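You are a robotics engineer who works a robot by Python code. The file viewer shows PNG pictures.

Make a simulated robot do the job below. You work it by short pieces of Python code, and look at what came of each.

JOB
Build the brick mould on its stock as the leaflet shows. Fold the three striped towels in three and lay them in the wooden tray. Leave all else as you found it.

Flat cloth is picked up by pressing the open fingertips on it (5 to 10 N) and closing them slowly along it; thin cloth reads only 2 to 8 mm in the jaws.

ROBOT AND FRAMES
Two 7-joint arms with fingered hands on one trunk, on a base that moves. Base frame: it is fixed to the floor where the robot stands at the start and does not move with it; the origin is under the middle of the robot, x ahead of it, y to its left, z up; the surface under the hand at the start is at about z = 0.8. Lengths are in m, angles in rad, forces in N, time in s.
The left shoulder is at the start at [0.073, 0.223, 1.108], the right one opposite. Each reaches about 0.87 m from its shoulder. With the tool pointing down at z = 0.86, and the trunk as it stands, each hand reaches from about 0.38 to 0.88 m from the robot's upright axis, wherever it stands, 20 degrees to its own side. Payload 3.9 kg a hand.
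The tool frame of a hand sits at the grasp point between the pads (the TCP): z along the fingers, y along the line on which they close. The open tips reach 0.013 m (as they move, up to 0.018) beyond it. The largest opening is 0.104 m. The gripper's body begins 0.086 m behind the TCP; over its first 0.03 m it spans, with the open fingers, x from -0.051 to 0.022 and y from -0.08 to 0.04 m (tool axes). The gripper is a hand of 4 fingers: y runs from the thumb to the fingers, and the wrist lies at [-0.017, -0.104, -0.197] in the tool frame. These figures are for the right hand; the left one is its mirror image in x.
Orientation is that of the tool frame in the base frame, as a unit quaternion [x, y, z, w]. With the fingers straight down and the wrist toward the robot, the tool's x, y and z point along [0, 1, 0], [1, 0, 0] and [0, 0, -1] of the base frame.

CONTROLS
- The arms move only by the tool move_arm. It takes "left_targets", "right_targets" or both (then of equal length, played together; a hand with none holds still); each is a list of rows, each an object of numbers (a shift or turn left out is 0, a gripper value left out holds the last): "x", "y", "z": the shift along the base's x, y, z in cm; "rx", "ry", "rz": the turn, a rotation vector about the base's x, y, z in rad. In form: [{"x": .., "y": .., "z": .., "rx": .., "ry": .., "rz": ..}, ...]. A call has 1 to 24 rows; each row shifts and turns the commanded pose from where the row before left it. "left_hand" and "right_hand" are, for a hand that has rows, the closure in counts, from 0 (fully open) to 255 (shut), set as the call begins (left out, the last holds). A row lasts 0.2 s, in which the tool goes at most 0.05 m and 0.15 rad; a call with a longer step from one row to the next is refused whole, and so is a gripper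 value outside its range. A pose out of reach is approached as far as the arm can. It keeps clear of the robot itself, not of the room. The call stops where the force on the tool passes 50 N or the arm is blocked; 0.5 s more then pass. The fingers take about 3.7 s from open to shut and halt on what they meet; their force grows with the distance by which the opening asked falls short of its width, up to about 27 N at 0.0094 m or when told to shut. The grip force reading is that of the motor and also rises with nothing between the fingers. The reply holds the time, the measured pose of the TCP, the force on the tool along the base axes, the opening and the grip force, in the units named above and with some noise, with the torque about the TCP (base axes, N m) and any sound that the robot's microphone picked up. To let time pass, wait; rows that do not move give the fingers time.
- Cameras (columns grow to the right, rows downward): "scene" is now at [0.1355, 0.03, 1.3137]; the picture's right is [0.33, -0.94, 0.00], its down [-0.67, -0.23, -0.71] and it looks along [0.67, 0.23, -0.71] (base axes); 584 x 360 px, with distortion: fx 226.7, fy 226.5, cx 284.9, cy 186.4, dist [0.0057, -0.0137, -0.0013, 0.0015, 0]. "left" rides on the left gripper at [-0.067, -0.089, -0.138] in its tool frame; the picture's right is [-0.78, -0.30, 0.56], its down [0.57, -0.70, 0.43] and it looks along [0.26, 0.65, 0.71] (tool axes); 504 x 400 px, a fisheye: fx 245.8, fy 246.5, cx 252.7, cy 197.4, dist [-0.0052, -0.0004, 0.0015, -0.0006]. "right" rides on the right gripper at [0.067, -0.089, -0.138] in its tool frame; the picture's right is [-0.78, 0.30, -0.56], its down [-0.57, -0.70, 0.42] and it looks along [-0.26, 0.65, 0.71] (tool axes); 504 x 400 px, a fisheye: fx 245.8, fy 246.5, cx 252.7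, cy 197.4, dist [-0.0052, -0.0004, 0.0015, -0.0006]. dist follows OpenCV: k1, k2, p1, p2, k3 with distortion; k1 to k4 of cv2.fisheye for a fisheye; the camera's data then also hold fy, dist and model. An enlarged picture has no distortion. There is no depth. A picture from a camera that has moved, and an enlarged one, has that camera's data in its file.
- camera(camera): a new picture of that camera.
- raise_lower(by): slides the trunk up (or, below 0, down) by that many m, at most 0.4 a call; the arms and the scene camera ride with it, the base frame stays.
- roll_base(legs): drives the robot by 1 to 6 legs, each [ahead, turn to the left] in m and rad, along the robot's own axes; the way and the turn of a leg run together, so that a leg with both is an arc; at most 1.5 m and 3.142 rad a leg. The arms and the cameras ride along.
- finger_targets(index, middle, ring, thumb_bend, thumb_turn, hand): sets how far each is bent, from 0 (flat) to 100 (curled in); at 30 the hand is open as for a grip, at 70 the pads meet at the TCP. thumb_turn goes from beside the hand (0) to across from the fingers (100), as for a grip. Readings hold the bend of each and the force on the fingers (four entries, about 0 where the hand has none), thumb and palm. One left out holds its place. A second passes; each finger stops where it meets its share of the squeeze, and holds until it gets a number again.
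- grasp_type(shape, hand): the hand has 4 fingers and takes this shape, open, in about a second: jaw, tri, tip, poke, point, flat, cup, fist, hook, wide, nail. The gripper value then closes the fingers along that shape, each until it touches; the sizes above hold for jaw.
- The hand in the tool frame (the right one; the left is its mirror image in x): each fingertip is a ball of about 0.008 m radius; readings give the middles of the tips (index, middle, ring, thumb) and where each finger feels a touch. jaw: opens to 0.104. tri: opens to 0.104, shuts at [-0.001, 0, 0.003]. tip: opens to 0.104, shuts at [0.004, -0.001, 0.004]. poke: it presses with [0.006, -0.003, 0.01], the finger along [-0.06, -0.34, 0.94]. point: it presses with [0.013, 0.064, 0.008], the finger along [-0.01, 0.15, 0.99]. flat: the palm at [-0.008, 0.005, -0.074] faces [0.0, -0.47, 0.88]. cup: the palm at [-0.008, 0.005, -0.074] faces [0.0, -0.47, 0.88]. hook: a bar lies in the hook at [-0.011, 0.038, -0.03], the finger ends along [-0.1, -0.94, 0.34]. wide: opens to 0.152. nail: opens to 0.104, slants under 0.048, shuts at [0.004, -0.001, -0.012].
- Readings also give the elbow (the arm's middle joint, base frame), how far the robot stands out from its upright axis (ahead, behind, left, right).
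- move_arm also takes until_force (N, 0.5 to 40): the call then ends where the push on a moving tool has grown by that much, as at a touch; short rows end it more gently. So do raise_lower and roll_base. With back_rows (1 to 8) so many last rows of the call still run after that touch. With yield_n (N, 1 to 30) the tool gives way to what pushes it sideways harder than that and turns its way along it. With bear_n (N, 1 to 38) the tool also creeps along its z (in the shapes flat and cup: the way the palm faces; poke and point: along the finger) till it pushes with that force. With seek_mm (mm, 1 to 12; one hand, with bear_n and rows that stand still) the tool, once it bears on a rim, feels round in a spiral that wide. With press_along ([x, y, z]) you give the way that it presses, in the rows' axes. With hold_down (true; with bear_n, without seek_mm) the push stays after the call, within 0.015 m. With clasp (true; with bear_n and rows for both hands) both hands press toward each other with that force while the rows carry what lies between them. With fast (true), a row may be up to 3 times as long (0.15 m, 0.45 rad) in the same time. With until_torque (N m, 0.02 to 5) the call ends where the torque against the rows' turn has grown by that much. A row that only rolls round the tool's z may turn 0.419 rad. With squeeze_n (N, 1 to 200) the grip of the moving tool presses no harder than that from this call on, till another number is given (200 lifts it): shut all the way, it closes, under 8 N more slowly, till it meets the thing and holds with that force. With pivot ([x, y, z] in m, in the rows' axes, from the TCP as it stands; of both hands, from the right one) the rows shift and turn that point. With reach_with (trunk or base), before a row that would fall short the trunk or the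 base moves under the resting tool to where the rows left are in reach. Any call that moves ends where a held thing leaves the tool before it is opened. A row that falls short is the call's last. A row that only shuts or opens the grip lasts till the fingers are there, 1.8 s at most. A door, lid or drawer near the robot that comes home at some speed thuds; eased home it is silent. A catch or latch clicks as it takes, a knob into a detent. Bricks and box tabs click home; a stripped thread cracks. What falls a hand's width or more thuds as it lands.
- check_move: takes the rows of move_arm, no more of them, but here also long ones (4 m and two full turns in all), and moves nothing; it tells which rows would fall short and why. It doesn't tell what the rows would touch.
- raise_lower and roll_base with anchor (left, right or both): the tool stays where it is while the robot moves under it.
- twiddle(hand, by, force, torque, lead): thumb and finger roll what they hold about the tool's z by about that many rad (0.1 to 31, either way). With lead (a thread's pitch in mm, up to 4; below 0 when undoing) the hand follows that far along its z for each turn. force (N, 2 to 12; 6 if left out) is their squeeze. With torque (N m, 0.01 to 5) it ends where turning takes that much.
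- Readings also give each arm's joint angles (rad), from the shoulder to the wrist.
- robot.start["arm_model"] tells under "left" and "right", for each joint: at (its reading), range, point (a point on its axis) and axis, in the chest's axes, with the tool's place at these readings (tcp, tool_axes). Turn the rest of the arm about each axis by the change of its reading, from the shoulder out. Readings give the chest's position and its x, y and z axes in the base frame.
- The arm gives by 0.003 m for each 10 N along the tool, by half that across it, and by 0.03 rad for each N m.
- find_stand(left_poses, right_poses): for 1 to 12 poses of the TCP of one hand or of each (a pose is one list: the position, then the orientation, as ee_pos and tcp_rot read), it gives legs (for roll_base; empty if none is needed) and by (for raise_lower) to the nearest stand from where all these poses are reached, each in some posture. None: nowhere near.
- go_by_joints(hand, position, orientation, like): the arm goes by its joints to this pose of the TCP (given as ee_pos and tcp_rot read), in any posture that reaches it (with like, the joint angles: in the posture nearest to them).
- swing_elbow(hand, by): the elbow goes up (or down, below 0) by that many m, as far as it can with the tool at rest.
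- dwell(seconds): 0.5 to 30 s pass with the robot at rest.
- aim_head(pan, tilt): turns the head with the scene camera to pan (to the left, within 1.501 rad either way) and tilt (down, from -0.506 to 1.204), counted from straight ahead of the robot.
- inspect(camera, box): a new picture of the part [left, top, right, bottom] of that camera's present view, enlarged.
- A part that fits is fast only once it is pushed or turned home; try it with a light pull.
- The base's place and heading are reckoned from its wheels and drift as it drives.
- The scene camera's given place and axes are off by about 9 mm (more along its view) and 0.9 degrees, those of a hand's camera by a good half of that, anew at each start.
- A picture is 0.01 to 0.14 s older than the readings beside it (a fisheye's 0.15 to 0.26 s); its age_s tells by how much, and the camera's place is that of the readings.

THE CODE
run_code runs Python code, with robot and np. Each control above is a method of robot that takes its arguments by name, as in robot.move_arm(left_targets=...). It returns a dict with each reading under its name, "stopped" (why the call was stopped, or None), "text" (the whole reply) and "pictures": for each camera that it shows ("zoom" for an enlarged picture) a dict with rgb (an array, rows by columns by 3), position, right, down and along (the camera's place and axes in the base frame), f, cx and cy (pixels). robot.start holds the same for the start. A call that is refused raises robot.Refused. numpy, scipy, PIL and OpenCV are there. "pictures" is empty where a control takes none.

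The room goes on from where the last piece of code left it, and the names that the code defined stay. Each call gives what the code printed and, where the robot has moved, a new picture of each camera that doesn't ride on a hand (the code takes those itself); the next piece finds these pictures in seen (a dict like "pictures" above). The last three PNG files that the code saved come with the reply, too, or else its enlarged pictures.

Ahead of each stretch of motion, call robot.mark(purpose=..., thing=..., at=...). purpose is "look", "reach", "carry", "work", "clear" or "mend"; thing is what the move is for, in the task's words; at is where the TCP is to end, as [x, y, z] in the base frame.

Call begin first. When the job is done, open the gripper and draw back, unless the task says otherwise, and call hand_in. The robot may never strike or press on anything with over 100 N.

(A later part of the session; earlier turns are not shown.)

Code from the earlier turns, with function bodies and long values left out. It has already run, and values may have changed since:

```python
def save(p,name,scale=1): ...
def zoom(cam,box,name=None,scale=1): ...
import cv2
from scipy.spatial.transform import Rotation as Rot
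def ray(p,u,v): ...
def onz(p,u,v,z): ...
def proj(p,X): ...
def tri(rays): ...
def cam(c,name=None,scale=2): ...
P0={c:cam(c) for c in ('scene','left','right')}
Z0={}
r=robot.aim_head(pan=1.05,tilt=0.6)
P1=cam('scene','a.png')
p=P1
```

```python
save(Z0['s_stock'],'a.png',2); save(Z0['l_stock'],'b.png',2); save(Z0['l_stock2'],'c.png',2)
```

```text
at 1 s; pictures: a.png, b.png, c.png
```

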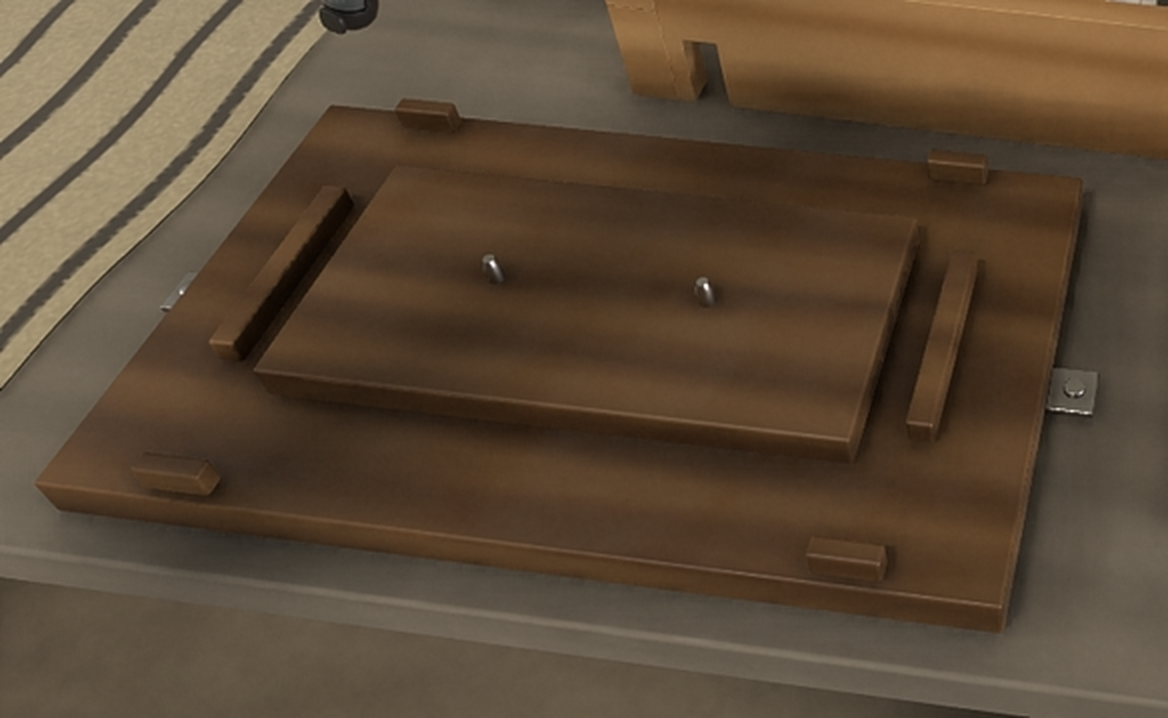

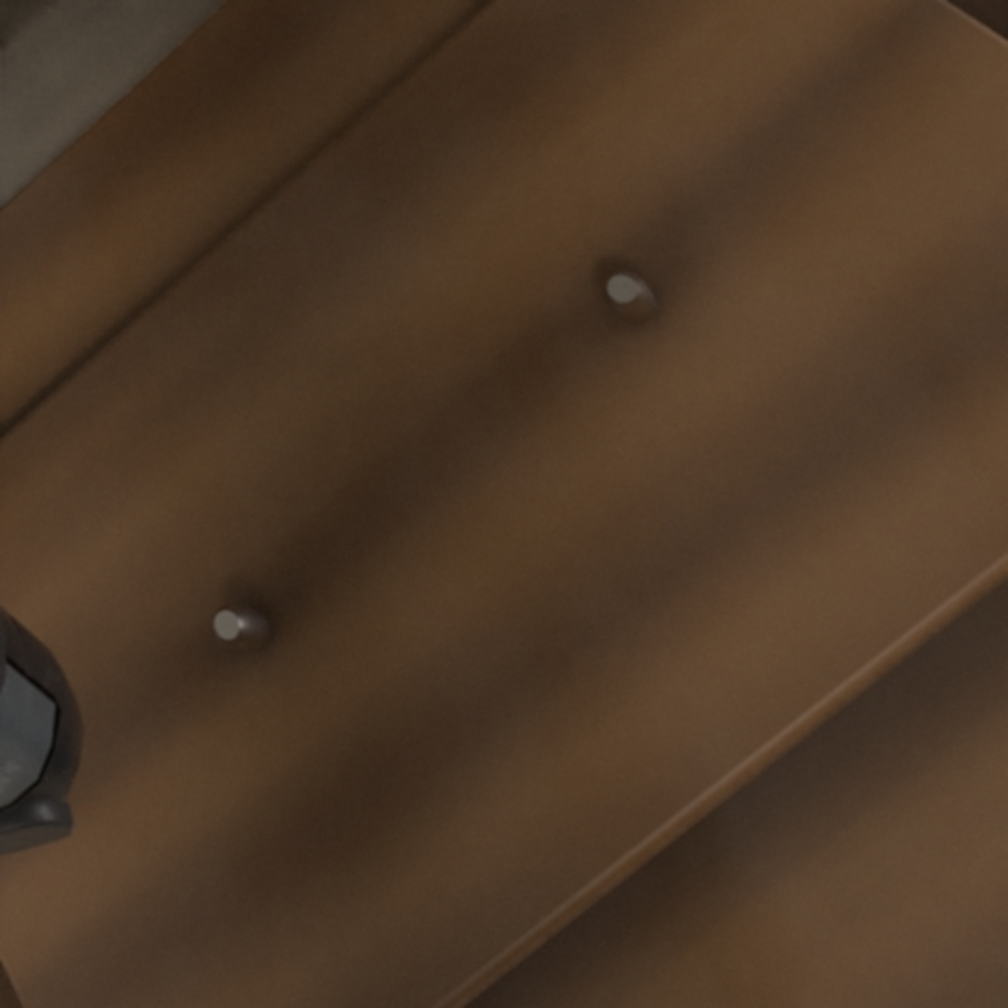

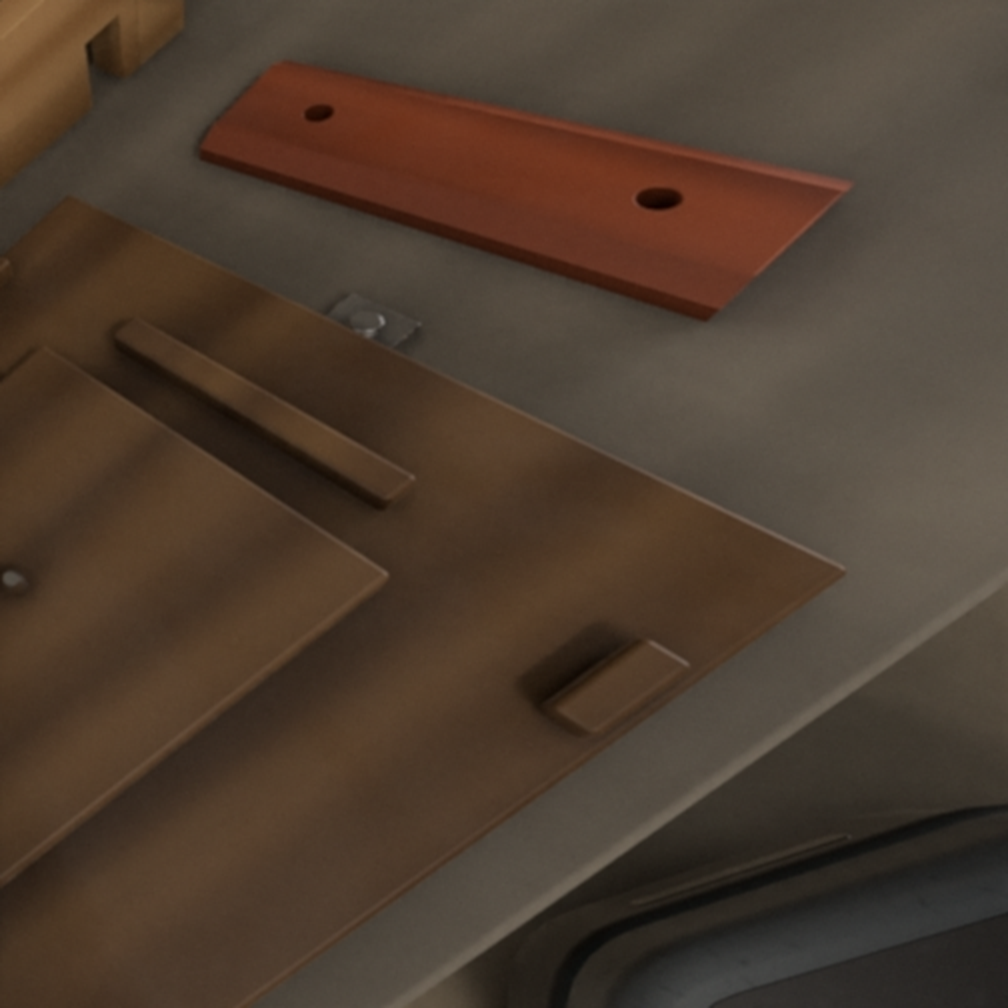

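```python
def R2(p,u,v,s=2): return ray(p,(u+.5)/s-.5,(v+.5)/s-.5)
obs={
'kickFar':[('s_kick',487.5,166),('r_kick',729,293.5),('l_kick',206,512)],
'kickNear':[('s_kick',494,482.5),('r_kick',556,626),('l_kick',611,615)],
'screw':[('s_kick',195,370),('r_kick',274,418),('l_kick',263,762)],
'dowL':[('s_stock',489,261),('l_stock',226,625)],
'dowR':[('s_stock',702,283),('l_stock',621,288)],
'stockFR':[('s_stock',1004,605),('l_stock2',846,572)],
'stockBR':[('s_stock',1082,179),('l_stock2',71,197),('r_kick',514,33)],
'platFR':[('s_stock',852,440),('l_stock2',388,574)],
'platBR':[('s_stock',918,220),('l_stock2',44,348)],
}
for k,o in obs.items():
    X,e=tri([R2(Z0[n],u,v) for n,u,v in o]); print(k,X,np.round(e,4))
save(Z0['s_side'],'a.png',2); save(Z0['r_side'],'b.png',2); save(Z0['l_side2'],'c.png',2)
```

```text
kickFar [0.5731 0.1    0.8121] [0.0085 0.0066 0.004 ]
kickNear [0.4777 0.0728 0.8103] [0.0069 0.0055 0.0041]
screw [0.4914 0.1531 0.8015] [0.0073 0.0054 0.0043]
dowL [0.4446 0.4241 0.8272] [0.0029 0.0029]
dowR [0.4611 0.3177 0.8375] [0.0048 0.0048]
stockFR [0.3706 0.1395 0.8148] [0.0027 0.0027]
stockBR [0.6038 0.1893 0.8176] [0.0082 0.0036 0.0061]
platFR [0.412  0.2217 0.8292] [0.0037 0.0037]
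platBR [0.5386 0.2478 0.8267] [0.0053 0.0053]
at 1 s; pictures: a.png, b.png, c.png
```

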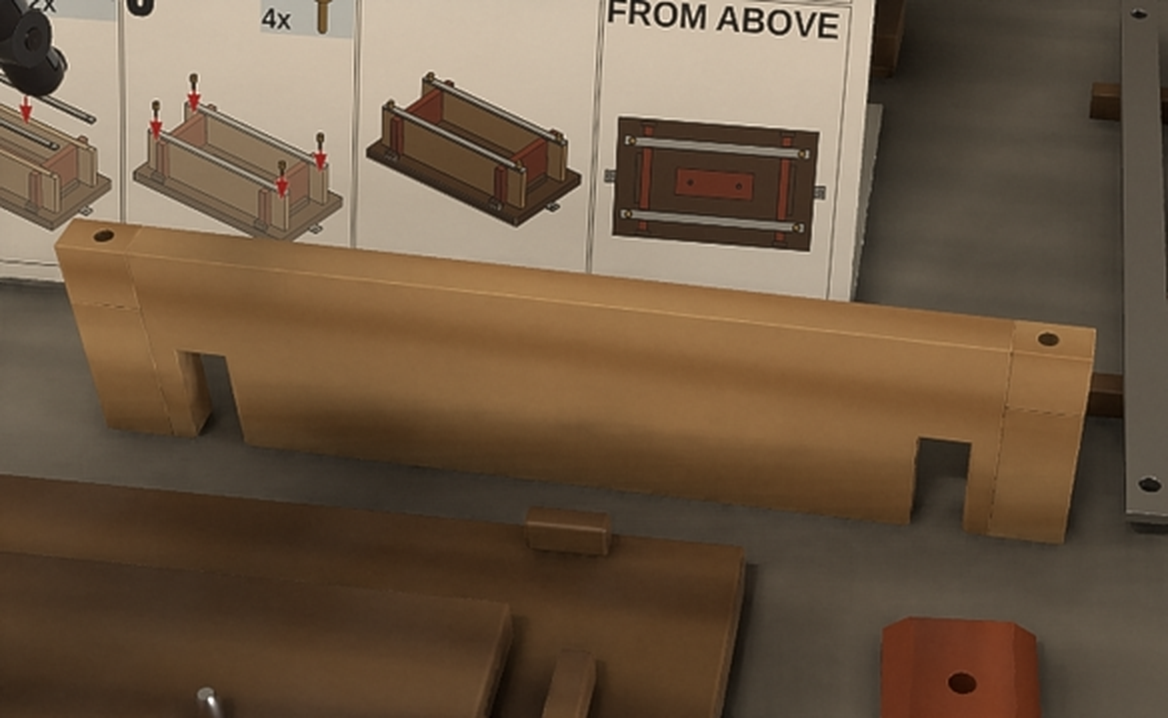

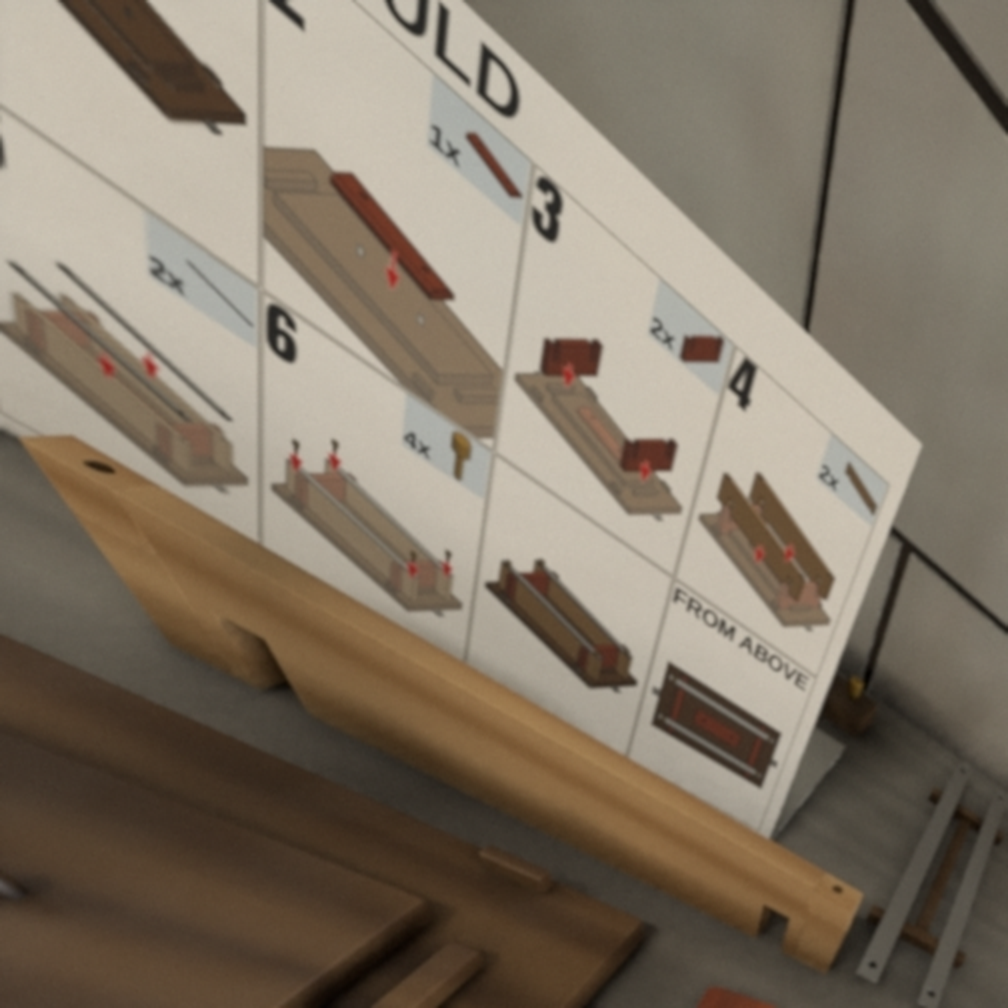

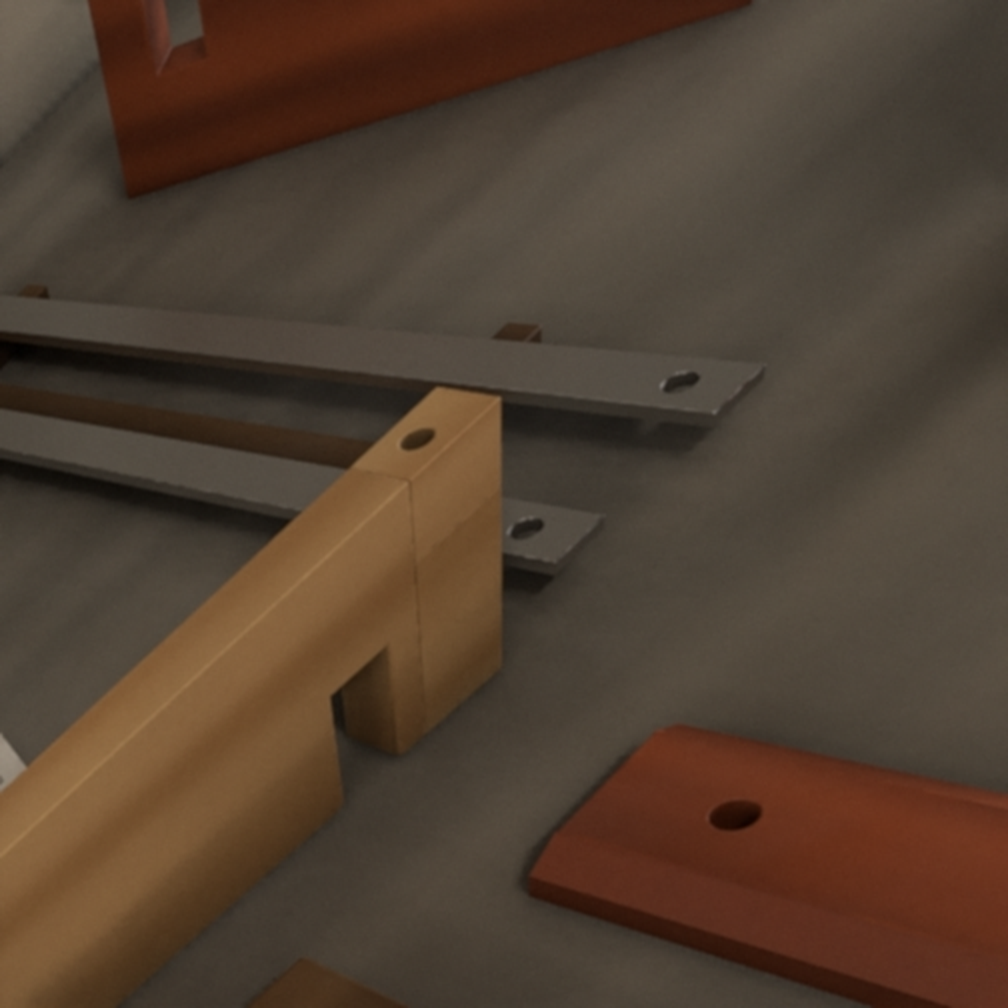

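```python
save(Z0['s_bars'],'a.png',2); save(Z0['r_bars'],'b.png',2); save(Z0['l_end2'],'c.png',2)
```

```text
at 1 s; pictures: a.png, b.png, c.png
```

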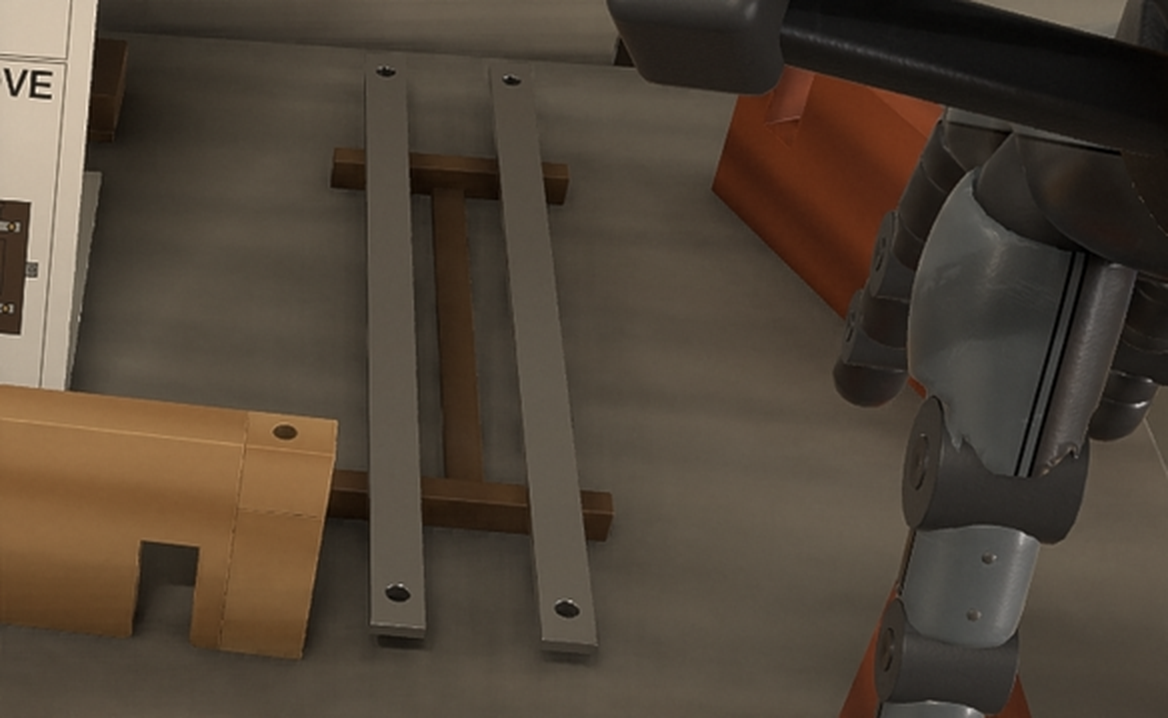

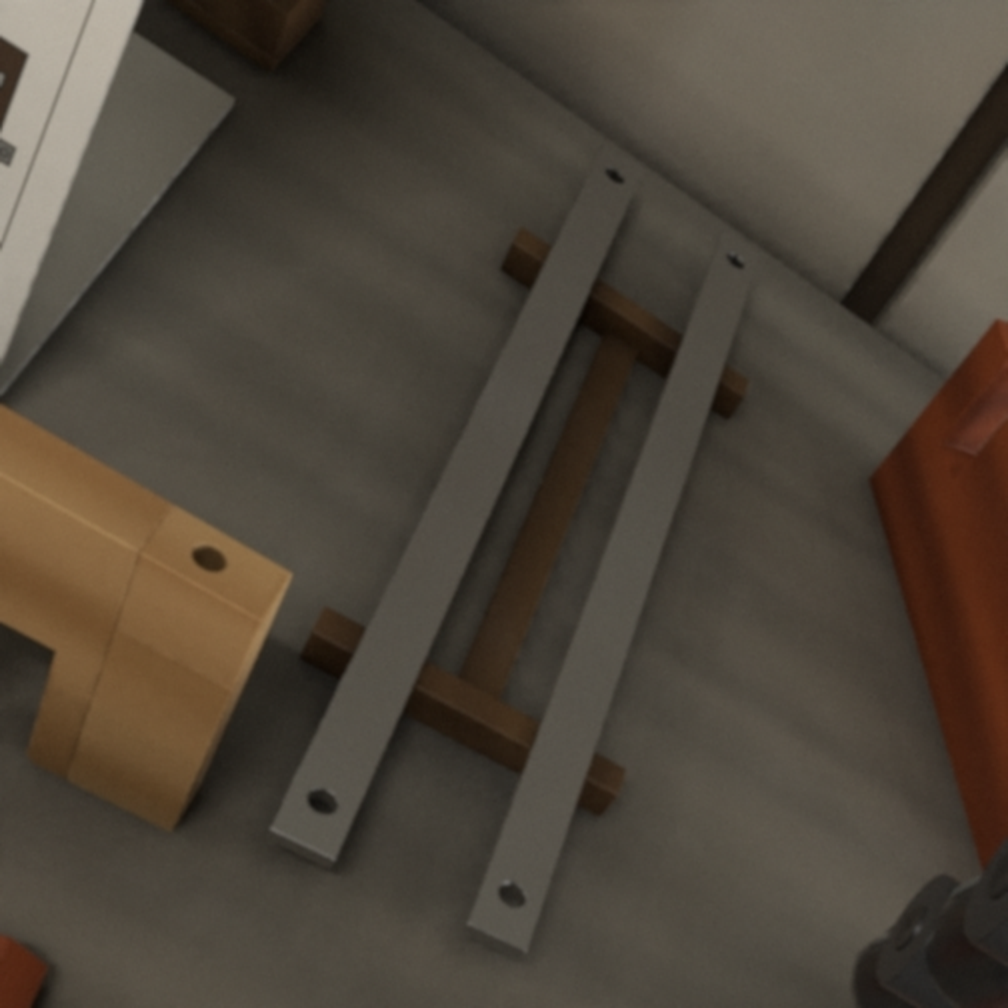

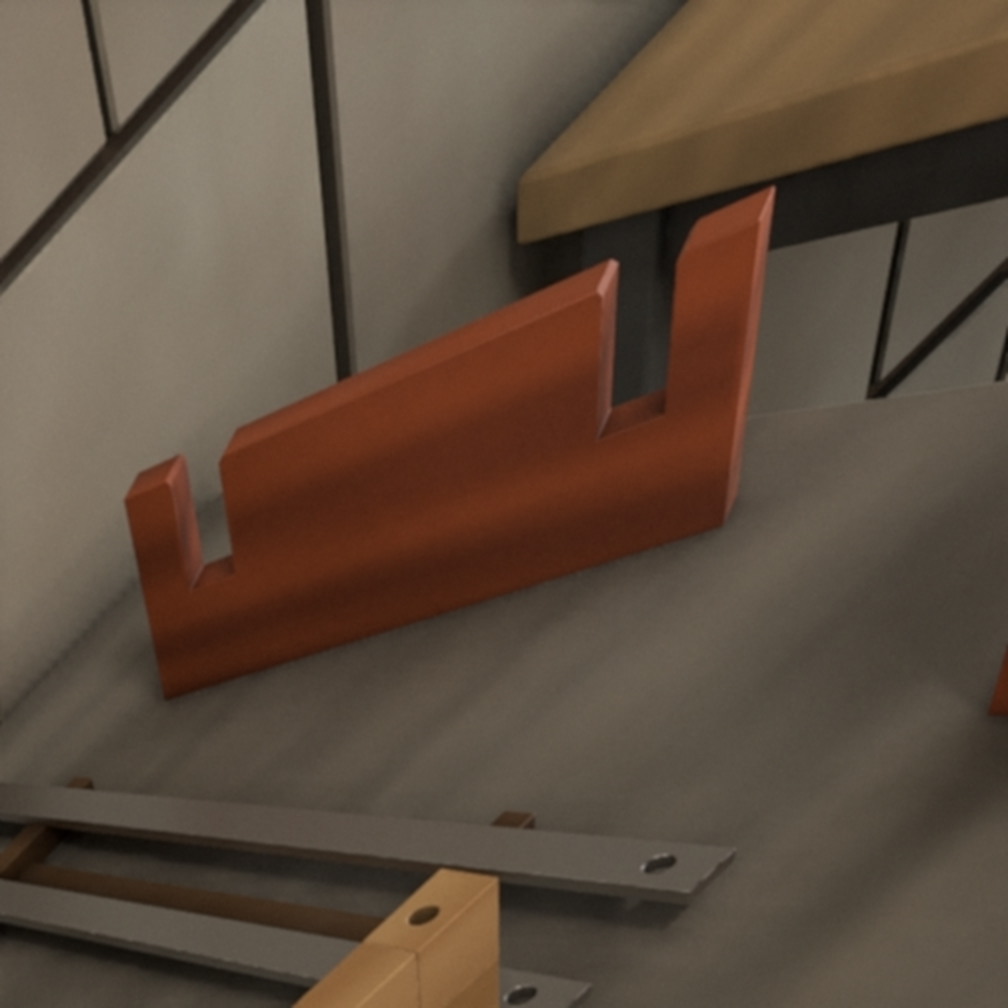

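```python
save(Z0['s_end'],'a.png',2); save(Z0['r_end1'],'b.png',2); save(Z0['r_end2'],'c.png',2)
```

```text
at 1 s; pictures: a.png, b.png, c.png
```

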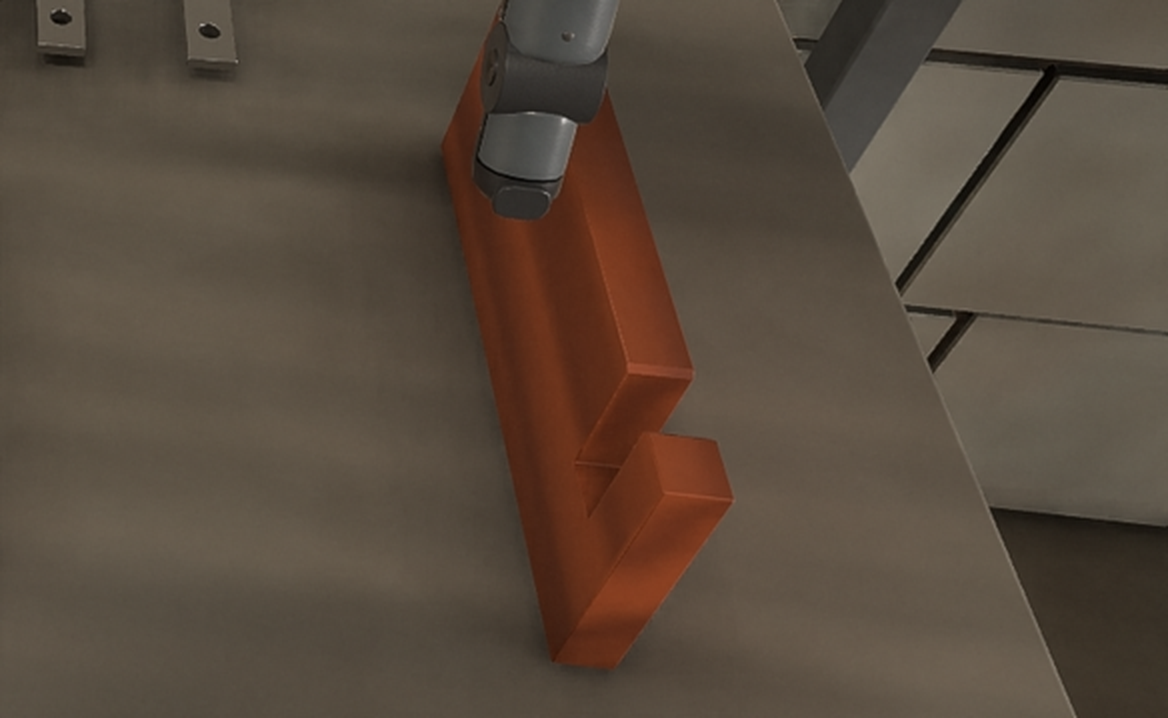

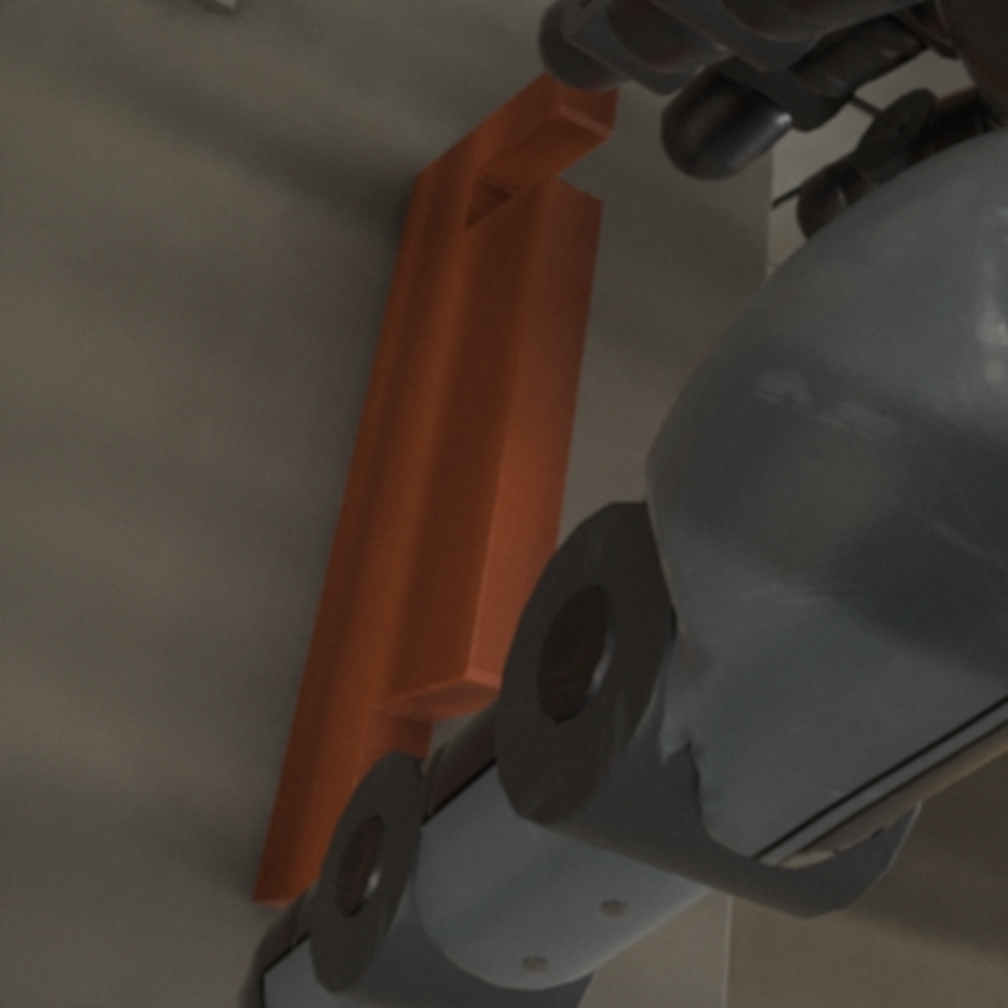

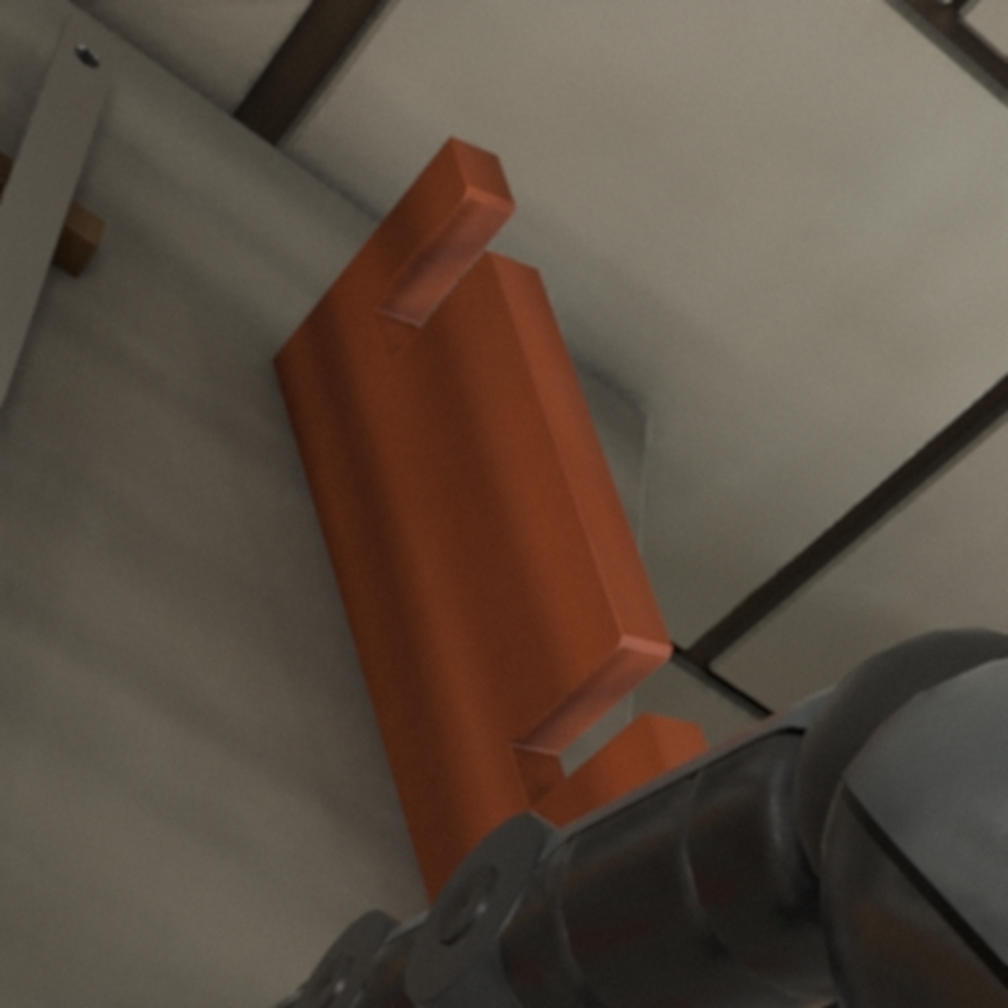

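```python
from scipy.optimize import least_squares
obs.update({
'sideHR':[('s_side',1048,339.5),('s_bars',285,432),('r_bars',209,558),('l_side2',417.5,438.5)],
'sideHL':[('s_side',103.5,235.5),('r_side',99,466)],
'barAn':[('s_bars',397.5,592),('r_bars',322,801),('l_side2',525,528)],
'barBn':[('s_bars',567,608),('r_bars',511.5,894),('l_side2',680,380)],
'barAf':[('s_bars',385.5,71),('r_bars',614.5,176)],
'barBf':[('s_bars',511,79),('r_bars',736,261)],
'e2far_b':[('s_bars',712,188),('r_end2',274,360),('l_end2',166,698)],
'e2far_t':[('r_end2',451,137),('l_end2',125,499)],
'e2near_b':[('l_end2',724,525)],
'e2mid_t':[('r_end2',622,637),('l_end2',599,294)],
'e1far_b':[('s_end',442,148),('r_end1',418,177),('l_kick',423,99)],
'e1near_b':[('s_end',553,661),('r_end1',254,900)],
'e1mid_t':[('s_end',629,364),('r_end1',470,672)],
'sideR_b':[('s_side',1063,543),('r_bars',172,829),('l_side2',501,672)],
'sideR_tf':[('s_side',1090,358),('r_bars',265,620),('l_side2',500,398)],
'kickNL_b':[('s_kick',376,621),('l_kick',668,761)],
'kickFL_b':[('l_kick',65,568)],
'stockFR_b':[('s_stock',1001,631)],
'stockFL_b':[('s_stock',60,510)],
'stockFL':[('s_stock',36,485)],
'stockBL':[('s_stock',331,105)],
'platFL':[('s_stock',254,371)],
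'platBL':[('s_stock',396,167)],
'sideL_b':[('s_side',107,428)],
})
obs['sideR_tf']=[('s_side',1090,358),('r_bars',265,620)]
obs['sideR_b']=[('s_side',1063,543),('r_bars',172,829)]
camof={'s':'scene','l':'left','r':'right'}
def corr(p,d):
    q=dict(p); R=np.stack([p['right'],p['down'],p['along']],1)
    # orthonormalise
    U,_,V=np.linalg.svd(R); R=U@V
    q['position']=np.array(p['position'])+R@d[:3]
    R2_=R@Rot.from_rotvec(d[3:]).as_matrix()
    q['right'],q['down'],q['along']=R2_.T
    return q
names=list(obs)
X0=[]
for k in names:
    if len(obs[k])>1: X0.append(tri([R2(Z0[n],u,v) for n,u,v in obs[k]])[0])
    else:
        n,u,v=obs[k][0]; X0.append(onz(Z0[n],u/2,v/2,0.81))
X0=np.array(X0)
groups=[['e2far_b','e2near_b','e1far_b','e1near_b','sideR_b','kickNL_b','kickFL_b','stockFR_b','stockFL_b','sideL_b'],['kickFar','kickNear'],['dowL','dowR'],['stockFR','stockBR','stockFL','stockBL'],['platFR','platBR','platFL','platBL'],['sideHR','sideHL','sideR_tf'],['barAn','barBn','barAf','barBf'],['e2far_t','e2mid_t','e1mid_t']]
def res(x,show=False):
    d={'s':x[:6],'l':x[6:12],'r':x[12:18]}; X=dict(zip(names,x[18:].reshape(-1,3)))
    out=[]
    C={n:corr(Z0[n],d[n[0]]) for n in Z0}
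    for k in names:
        for n,u,v in obs[k]:
            o,dd=R2(C[n],u,v); w=X[k]-o; e=np.cross(w/np.linalg.norm(w),dd)
            out+=list(e/0.0008)
            if show: print(k,n,round(np.linalg.norm(e)*np.linalg.norm(w)*1000,2),end=' | ')
    for g in groups:
        z=np.array([X[k][2] for k in g]); out+=list((z-z.mean())/0.0003)
    out+=list(d['s']/[.005,.005,.008,.01,.01,.01])+list(d['l']/[.004,.004,.005,.007,.007,.007])+list(d['r']/[.004,.004,.005,.007,.007,.007])
    out.append((np.linalg.norm(X['dowL']-X['dowR'])-np.linalg.norm(X['kickFar']-X['kickNear']))/0.0003)
    out.append((np.linalg.norm(X['sideHL']-X['sideHR'])-np.linalg.norm(X['barAn']-X['barAf']))/0.0005)
    out.append((np.linalg.norm(X['sideHL']-X['sideHR'])-np.linalg.norm(X['barBn']-X['barBf']))/0.0005)
    return np.array(out)
s=least_squares(res,np.r_[np.zeros(18),X0.ravel()],loss='soft_l1')
res(s.x,True);print()
print(s.x[:18].reshape(3,6))
XW=dict(zip(names,s.x[18:].reshape(-1,3)))
for k in names: print(k,XW[k])
```

```text
kickFar s_kick 0.38 | kickFar r_kick 0.12 | kickFar l_kick 0.24 | kickNear s_kick 0.28 | kickNear r_kick 0.04 | kickNear l_kick 0.2 | screw s_kick 0.6 | screw r_kick 0.16 | screw l_kick 0.09 | dowL s_stock 0.44 | dowL l_stock 0.09 | dowR s_stock 0.53 | dowR l_stock 0.17 | stockFR s_stock 1.92 | stockFR l_stock2 0.29 | stockBR s_stock 0.89 | stockBR l_stock2 0.43 | stockBR r_kick 0.2 | platFR s_stock 0.83 | platFR l_stock2 0.16 | platBR s_stock 0.68 | platBR l_stock2 0.2 | sideHR s_side 0.11 | sideHR s_bars 0.08 | sideHR r_bars 0.03 | sideHR l_side2 0.08 | sideHL s_side 0.1 | sideHL r_side 0.04 | barAn s_bars 0.3 | barAn r_bars 0.23 | barAn l_side2 0.22 | barBn s_bars 0.31 | barBn r_bars 0.28 | barBn l_side2 0.35 | barAf s_bars 0.19 | barAf r_bars 0.16 | barBf s_bars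 0.16 | barBf r_bars 0.04 | e2far_b s_bars 0.07 | e2far_b r_end2 0.29 | e2far_b l_end2 0.47 | e2far_t r_end2 0.13 | e2far_t l_end2 0.18 | e2near_b l_end2 0.0 | e2mid_t r_end2 0.23 | e2mid_t l_end2 0.61 | e1far_b s_end 0.84 | e1far_b r_end1 0.21 | e1far_b l_kick 0.21 | e1near_b s_end 0.11 | e1near_b r_end1 0.04 | e1mid_t s_end 0.29 | e1mid_t r_end1 0.08 | sideR_b s_side 0.26 | sideR_b r_bars 0.1 | sideR_tf s_side 1.16 | sideR_tf r_bars 0.24 | kickNL_b s_kick 0.42 | kickNL_b l_kick 0.21 | kickFL_b l_kick 0.0 | stockFR_b s_stock 0.0 | stockFL_b s_stock 0.0 | stockFL s_stock 0.0 | stockBL s_stock 0.0 | platFL s_stock 0.0 | platBL s_stock 0.0 | sideL_b s_side 0.0 | 
[[ 0.0014 -0.0038 -0.0009  0.0135  0.0015 -0.0019]
 [ 0.0026  0.0055  0.      0.0083 -0.0034 -0.0146]
 [ 0.0008 -0.0018  0.0003 -0.0199 -0.0031  0.0069]]
kickFar [0.5726 0.0997 0.8202]
kickNear [0.4777 0.0735 0.8202]
screw [0.4915 0.1525 0.8114]
dowL [0.4388 0.4102 0.8559]
dowR [0.4588 0.3137 0.8559]
stockFR [0.374  0.141  0.8239]
stockBR [0.604  0.188  0.8239]
platFR [0.4136 0.2219 0.8417]
platBR [0.5362 0.2474 0.8416]
sideHR [0.6704 0.101  0.893 ]
sideHL [0.6142 0.4393 0.893 ]
barAn [0.6871 0.0587 0.8232]
barBn [0.6984 0.0046 0.8233]
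barAf [1.023  0.1275 0.8232]
barBf [1.0344 0.0735 0.8233]
e2far_b [ 1.0056 -0.0201  0.8046]
e2far_t [ 1.0042 -0.0195  0.8929]
e2near_b [ 0.8385 -0.1422  0.8046]
e2mid_t [ 0.8707 -0.117   0.8929]
e1far_b [ 0.6855 -0.0854  0.8045]
e1near_b [ 0.4834 -0.1264  0.8046]
e1mid_t [ 0.5228 -0.1181  0.8929]
sideR_b [0.6654 0.0843 0.8046]
sideR_tf [0.6653 0.0842 0.8929]
kickNL_b [0.4427 0.0909 0.8046]
kickFL_b [0.5941 0.1327 0.8046]
stockFR_b [0.3748 0.1423 0.8046]
stockFL_b [0.2936 0.5362 0.8046]
stockFL [0.2935 0.5361 0.8239]
stockBL [0.5246 0.5842 0.8239]
platFL [0.3616 0.4774 0.8417]
platBL [0.4842 0.5026 0.8417]
sideL_b [0.6031 0.4535 0.8046]
at 1 s; pictures: none, as the robot has not moved
```

```python
MNT={'scene':s.x[:6].copy(),'left':s.x[6:12].copy(),'right':s.x[12:18].copy()}
def C(p,c): return corr(p,MNT[c])
th=np.radians(11.6); A=np.array([np.cos(th),np.sin(th),0]); B=np.array([-np.sin(th),np.cos(th),0])
def ab(X): X=np.array(X); return np.array([X@A,X@B,X[2]])
S0,L0,Rr0=C(P0['scene'],'scene'),C(P0['left'],'left'),C(P0['right'],'right'); S1=C(P1,'scene')
def T(*o):
    X,e=tri([R2(p,u,v) for p,u,v in o]); return ab(X),np.round(e,4)
def Zs(p,u,v,z,s=2): return onz(p,(u+.5)/s-.5,(v+.5)/s-.5,z)
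print('leaf TR',T((S0,611,150),(L0,485,17),(S1,1050,328)))
print('leaf TL',T((S0,366,138),(L0,196,320),(S1,753,248)))
print('leaf BL',ab(Zs(S0,373,314,.8046)))
rb=C(Z0['r_bars'],'right'); sb=C(Z0['s_bars'],'scene')
print('stand rear right',T((rb,235,100),(sb,101,172)))
print('block front right bottom',ab(Zs(rb,272,68,.8046)),ab(Zs(sb,114,141,.8046)))
print('wall/table back',ab(Zs(rb,420,3,.8046)),ab(Zs(rb,940,372,.8046)))
pz=zoom('right',[140,20,250,110]); pz=C(pz,'right')
b0=Zs(pz,393,577,.8046);print('block',ab(b0))
for z in (.83,.835,.84,.845): print(z,ab(Zs(pz,403,516,z)),ab(Zs(pz,464,462,z)),ab(Zs(pz,378,447,z)))
print('table corners',ab(Zs(S0,931,592,.8046)),ab(Zs(S1,349,322,.8046)),ab(Zs(C(Z0['r_end2'],'right'),648,410,.8046)))
for k in XW: print(k,ab(XW[k]))
z1=C(zoom('scene',[170,115,350,235]),'scene')
for nm,u,v,z in (('redFL',150,333,.806),('redFR',297,468,.806),('redBL',556,201,.806),('yelFL',321,487,.806),('yelFR',527,695,.806),('yelBR',1003,443,.806),('yelBL',880,365,.806),('trayFLb',538,175,.8046),('trayFLt',535,124,.85),('trayBLt',703,77,.85),('side2b',1073,290,.8046),('purple',1017,405,.806),('tableFL',68,275,.8046),('nexttable',597,57,.8)):
    print(nm,ab(Zs(z1,u,v,z)))
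print('base', [ab(Zs(Rr0,90,719,z)) for z in (.2,.3)], [Zs(Rr0,100,672,z) for z in (.2,.3)], T((Rr0,90,719),(L0,957,678)))
```

```text
leaf TR (array([0.9083, 0.0399, 1.0672]), array([0.0007, 0.0008, 0.0011]))
leaf TL (array([0.9243, 0.4615, 1.0626]), array([0.001 , 0.0009, 0.0019]))
leaf BL [0.7694 0.4571 0.8046]
stand rear right (array([0.9543, 0.0389, 0.8066]), array([0.0001, 0.0001]))
block front right bottom [0.9859 0.0368 0.8046] [0.9835 0.0355 0.8046]
wall/table back [1.0818 0.0111 0.8046] [ 1.0849 -0.2442  0.8046]
block [0.9851 0.0362 0.8046]
0.83 [0.9777 0.0374 0.83  ] [1.0269 0.0337 0.83  ] [1.0031 0.055  0.83  ]
0.835 [0.9694 0.0359 0.835 ] [1.0179 0.0322 0.835 ] [0.9945 0.0532 0.835 ]
0.84 [0.9612 0.0344 0.84  ] [1.009  0.0308 0.84  ] [0.986  0.0515 0.84  ]
0.845 [0.953  0.0329 0.845 ] [1.0001 0.0293 0.845 ] [0.9774 0.0497 0.845 ]
table corners [ 0.3772 -0.3634  0.8046] [0.3792 1.2091 0.8046] [ 1.0847 -0.3647  0.8046]
kickFar [ 0.581  -0.0174  0.8202]
kickNear [ 0.4827 -0.024   0.8202]
screw [0.5121 0.0506 0.8114]
dowL [0.5123 0.3136 0.8559]
dowR [0.5125 0.2151 0.8559]
stockFR [0.3947 0.0629 0.8239]
stockBR [0.6295 0.0627 0.8239]
platFR [0.4498 0.1342 0.8417]
platBR [0.5749 0.1345 0.8416]
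sideHR [ 0.677  -0.0358  0.893 ]
sideHL [0.69   0.3068 0.893 ]
barAn [ 0.6849 -0.0806  0.8232]
barBn [ 0.6851 -0.1359  0.8233]
barAf [ 1.0278 -0.0808  0.8232]
barBf [ 1.028  -0.136   0.8233]
e2far_b [ 0.981  -0.2219  0.8046]
e2far_t [ 0.9798 -0.221   0.8929]
e2near_b [ 0.7928 -0.3079  0.8046]
e2mid_t [ 0.8294 -0.2897  0.8929]
e1far_b [ 0.6543 -0.2215  0.8045]
e1near_b [ 0.4482 -0.221   0.8046]
e1mid_t [ 0.4884 -0.2208  0.8929]
sideR_b [ 0.6688 -0.0512  0.8046]
sideR_tf [ 0.6686 -0.0513  0.8929]
kickNL_b [0.4519 0.     0.8046]
kickFL_b [0.6087 0.0105 0.8046]
stockFR_b [0.3957 0.064  0.8046]
stockFL_b [0.3955 0.4662 0.8046]
stockFL [0.3953 0.4661 0.8239]
stockBL [0.6314 0.4668 0.8239]
platFL [0.4502 0.395  0.8417]
platBL [0.5754 0.395  0.8417]
sideL_b [0.682  0.3229 0.8046]
redFL [0.3886 1.063  0.806 ]
redFR [0.3907 0.817  0.806 ]
redBL [0.7738 1.0586 0.806 ]
yelFL [0.3926 0.7864 0.806 ]
yelFR [0.3862 0.5371 0.806 ]
yelBR [0.772  0.5219 0.806 ]
yelBL [0.7845 0.6506 0.806 ]
trayFLb [0.798  1.1234 0.8046]
trayFLt [0.8088 1.1379 0.85  ]
trayBLt [1.0198 1.1334 0.85  ]
side2b [0.9962 0.6297 0.8046]
purple [0.818  0.5464 0.806 ]
tableFL [0.3761 1.2094 0.8046]
nexttable [1.0626 1.3825 0.8   ]
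base [array([0.1483, 0.1037, 0.2   ]), array([0.175 , 0.0862, 0.3   ])] [array([0.2171, 0.1511, 0.2   ]), array([0.2373, 0.1373, 0.3   ])] (array([0.1699, 0.0899, 0.2783]), array([0.0007, 0.0007]))
at 1 s; pictures: 042_zoom.png, 043_zoom.png
```

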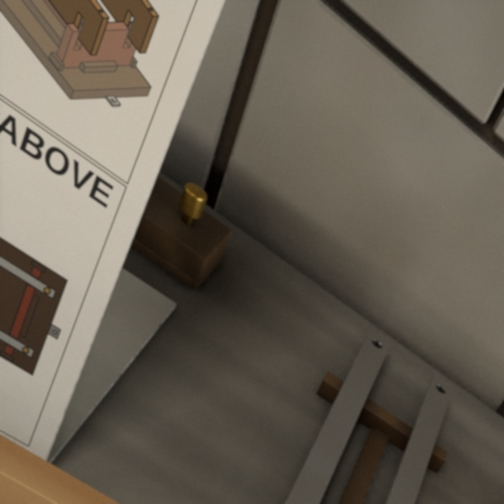

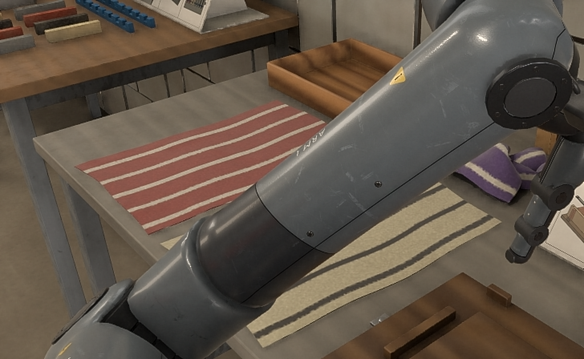

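```python
import time
AM=robot.start['arm_model']
def fk(hand,q):
    m=AM[hand]; R=np.eye(3); t=np.zeros(3); pts=[]; axs=[]
    for i in range(7):
        p=np.array(m['point'][i]); a=np.array(m['axis'][i]); a=a/np.linalg.norm(a)
        pw=R@p+t; aw=R@a; pts.append(pw); axs.append(aw)
        d=q[i]-m['at'][i]; K=np.array([[0,-aw[2],aw[1]],[aw[2],0,-aw[0]],[-aw[1],aw[0],0]])
        Ri=np.eye(3)+np.sin(d)*K+(1-np.cos(d))*K@K
        R=Ri@R; t=Ri@(t-pw)+pw
    return R@np.array(m['tcp'])+t, R@np.array(m['tool_axes']).T, np.array(pts), np.array(axs)
def ik(hand,p,R,q0,it=80,center=0.02):
    q=np.array(q0,float); rg=np.array(AM[hand]['range']); mid=rg.mean(1); half=(rg[:,1]-rg[:,0])/2
    for k in range(it):
        x,Rx,pts,ax=fk(hand,q)
        e=np.r_[p-x,0.3*Rot.from_matrix(R@Rx.T).as_rotvec()]
        J=np.vstack([np.cross(ax,x-pts).T,0.3*ax.T])
        Ji=J.T@np.linalg.inv(J@J.T+1e-4*np.eye(6))
        u=(q-mid)/half
        dq=Ji@e+(np.eye(7)-Ji@J)@(-center*10*u**5*(k<it-8))
        n=np.abs(dq).max()
        if n>0.3: dq*=0.3/n
        q=np.clip(q+dq,rg[:,0]+.02,rg[:,1]-.02)
        if n<1e-4: break
    x,Rx,pts,ax=fk(hand,q)
    return q,np.linalg.norm(p-x),np.linalg.norm(Rot.from_matrix(R@Rx.T).as_rotvec()),float(np.min(half-np.abs(q-mid)))
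R0=np.array([[0,1,0],[1,0,0],[0,0,-1.]]).T
def Rz(a): return Rot.from_rotvec([0,0,a]).as_matrix()
def Rdown(yaw,tilt_y=0,tilt_x=0):
    # yaw in deg about up; tilt_y about the closing axis; tilt_x about tool x
    return Rz(np.radians(yaw))@R0@Rot.from_rotvec([0,np.radians(tilt_y),0]).as_matrix()@Rot.from_rotvec([np.radians(tilt_x),0,0]).as_matrix()
ST=dict(robot.start)
def upd(r):
    for k,v in r.items():
        if k not in('pictures',): ST[k]=v
    return r
def pose(h): return np.array(ST[h+'_ee_pos'],float),Rot.from_quat(ST[h+'_tcp_rot']).as_matrix()
def brief(r,hands=('left','right')):
    print('t',r.get('t'),'stopped:',r.get('stopped'))
    for h in hands:
        print(' ',h,'pos',r[h+'_ee_pos'],'F',r[h+'_force'],'M',r[h+'_moment'],'open',r[h+'_opening'],'grip',r[h+'_grasp_force'],'ff',r[h+'_finger forces'])
    std=set(robot.start.keys())
    for ln in r['text'].split('\n'):
        k=ln.split(':')[0]
        if k not in std and ln.strip(): print('  >',ln)
robot.mark(purpose='look',thing='stock and parts',at=[0.47,0.378,1.03])
r=upd(robot.aim_head(pan=0.35,tilt=1.0)); brief(r)
S2=C(cam('scene','a.png'),'scene')
print(S2['position'])
for h in('left','right'):
    x,Rx,pts,ax=fk(h,ST[h+'_joint angles']); print(x+ST['chest position'],np.linalg.norm(pts[3]-pts[1]),np.linalg.norm(pts[5]-pts[3]),Rx.T@(pts[5]-x),Rx.T@ax[6])
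```

```text
t 3.0 stopped: None
  left pos [0.4709, 0.3782, 1.0288] F [0.1, 0.1, 0.1] M [-0.01, 0.02, -0.01] open 0.1036 grip 0.1 ff [0.0, 0.1, 0.0, 0.0, 0.0, 0.1]
  right pos [0.5029, -0.0508, 1.0374] F [0.0, 0.0, 0.0] M [0.01, 0.0, 0.01] open 0.1036 grip 0.1 ff [0.1, 0.0, 0.0, 0.0, 0.0, 0.0]
[0.1252 0.026  1.2986]
[0.4712 0.3781 1.0298] 0.2906650620469275 0.35220815582273457 [ 0.0169 -0.1045 -0.1965] [ 0.0001 -0.6018 -0.7987]
[ 0.5028 -0.0507  1.0375] 0.29074475147164414 0.34276494415515224 [-0.0169 -0.1044 -0.1966] [0.0001 0.6018 0.7987]
at 3 s; pictures: scene, a.png
```

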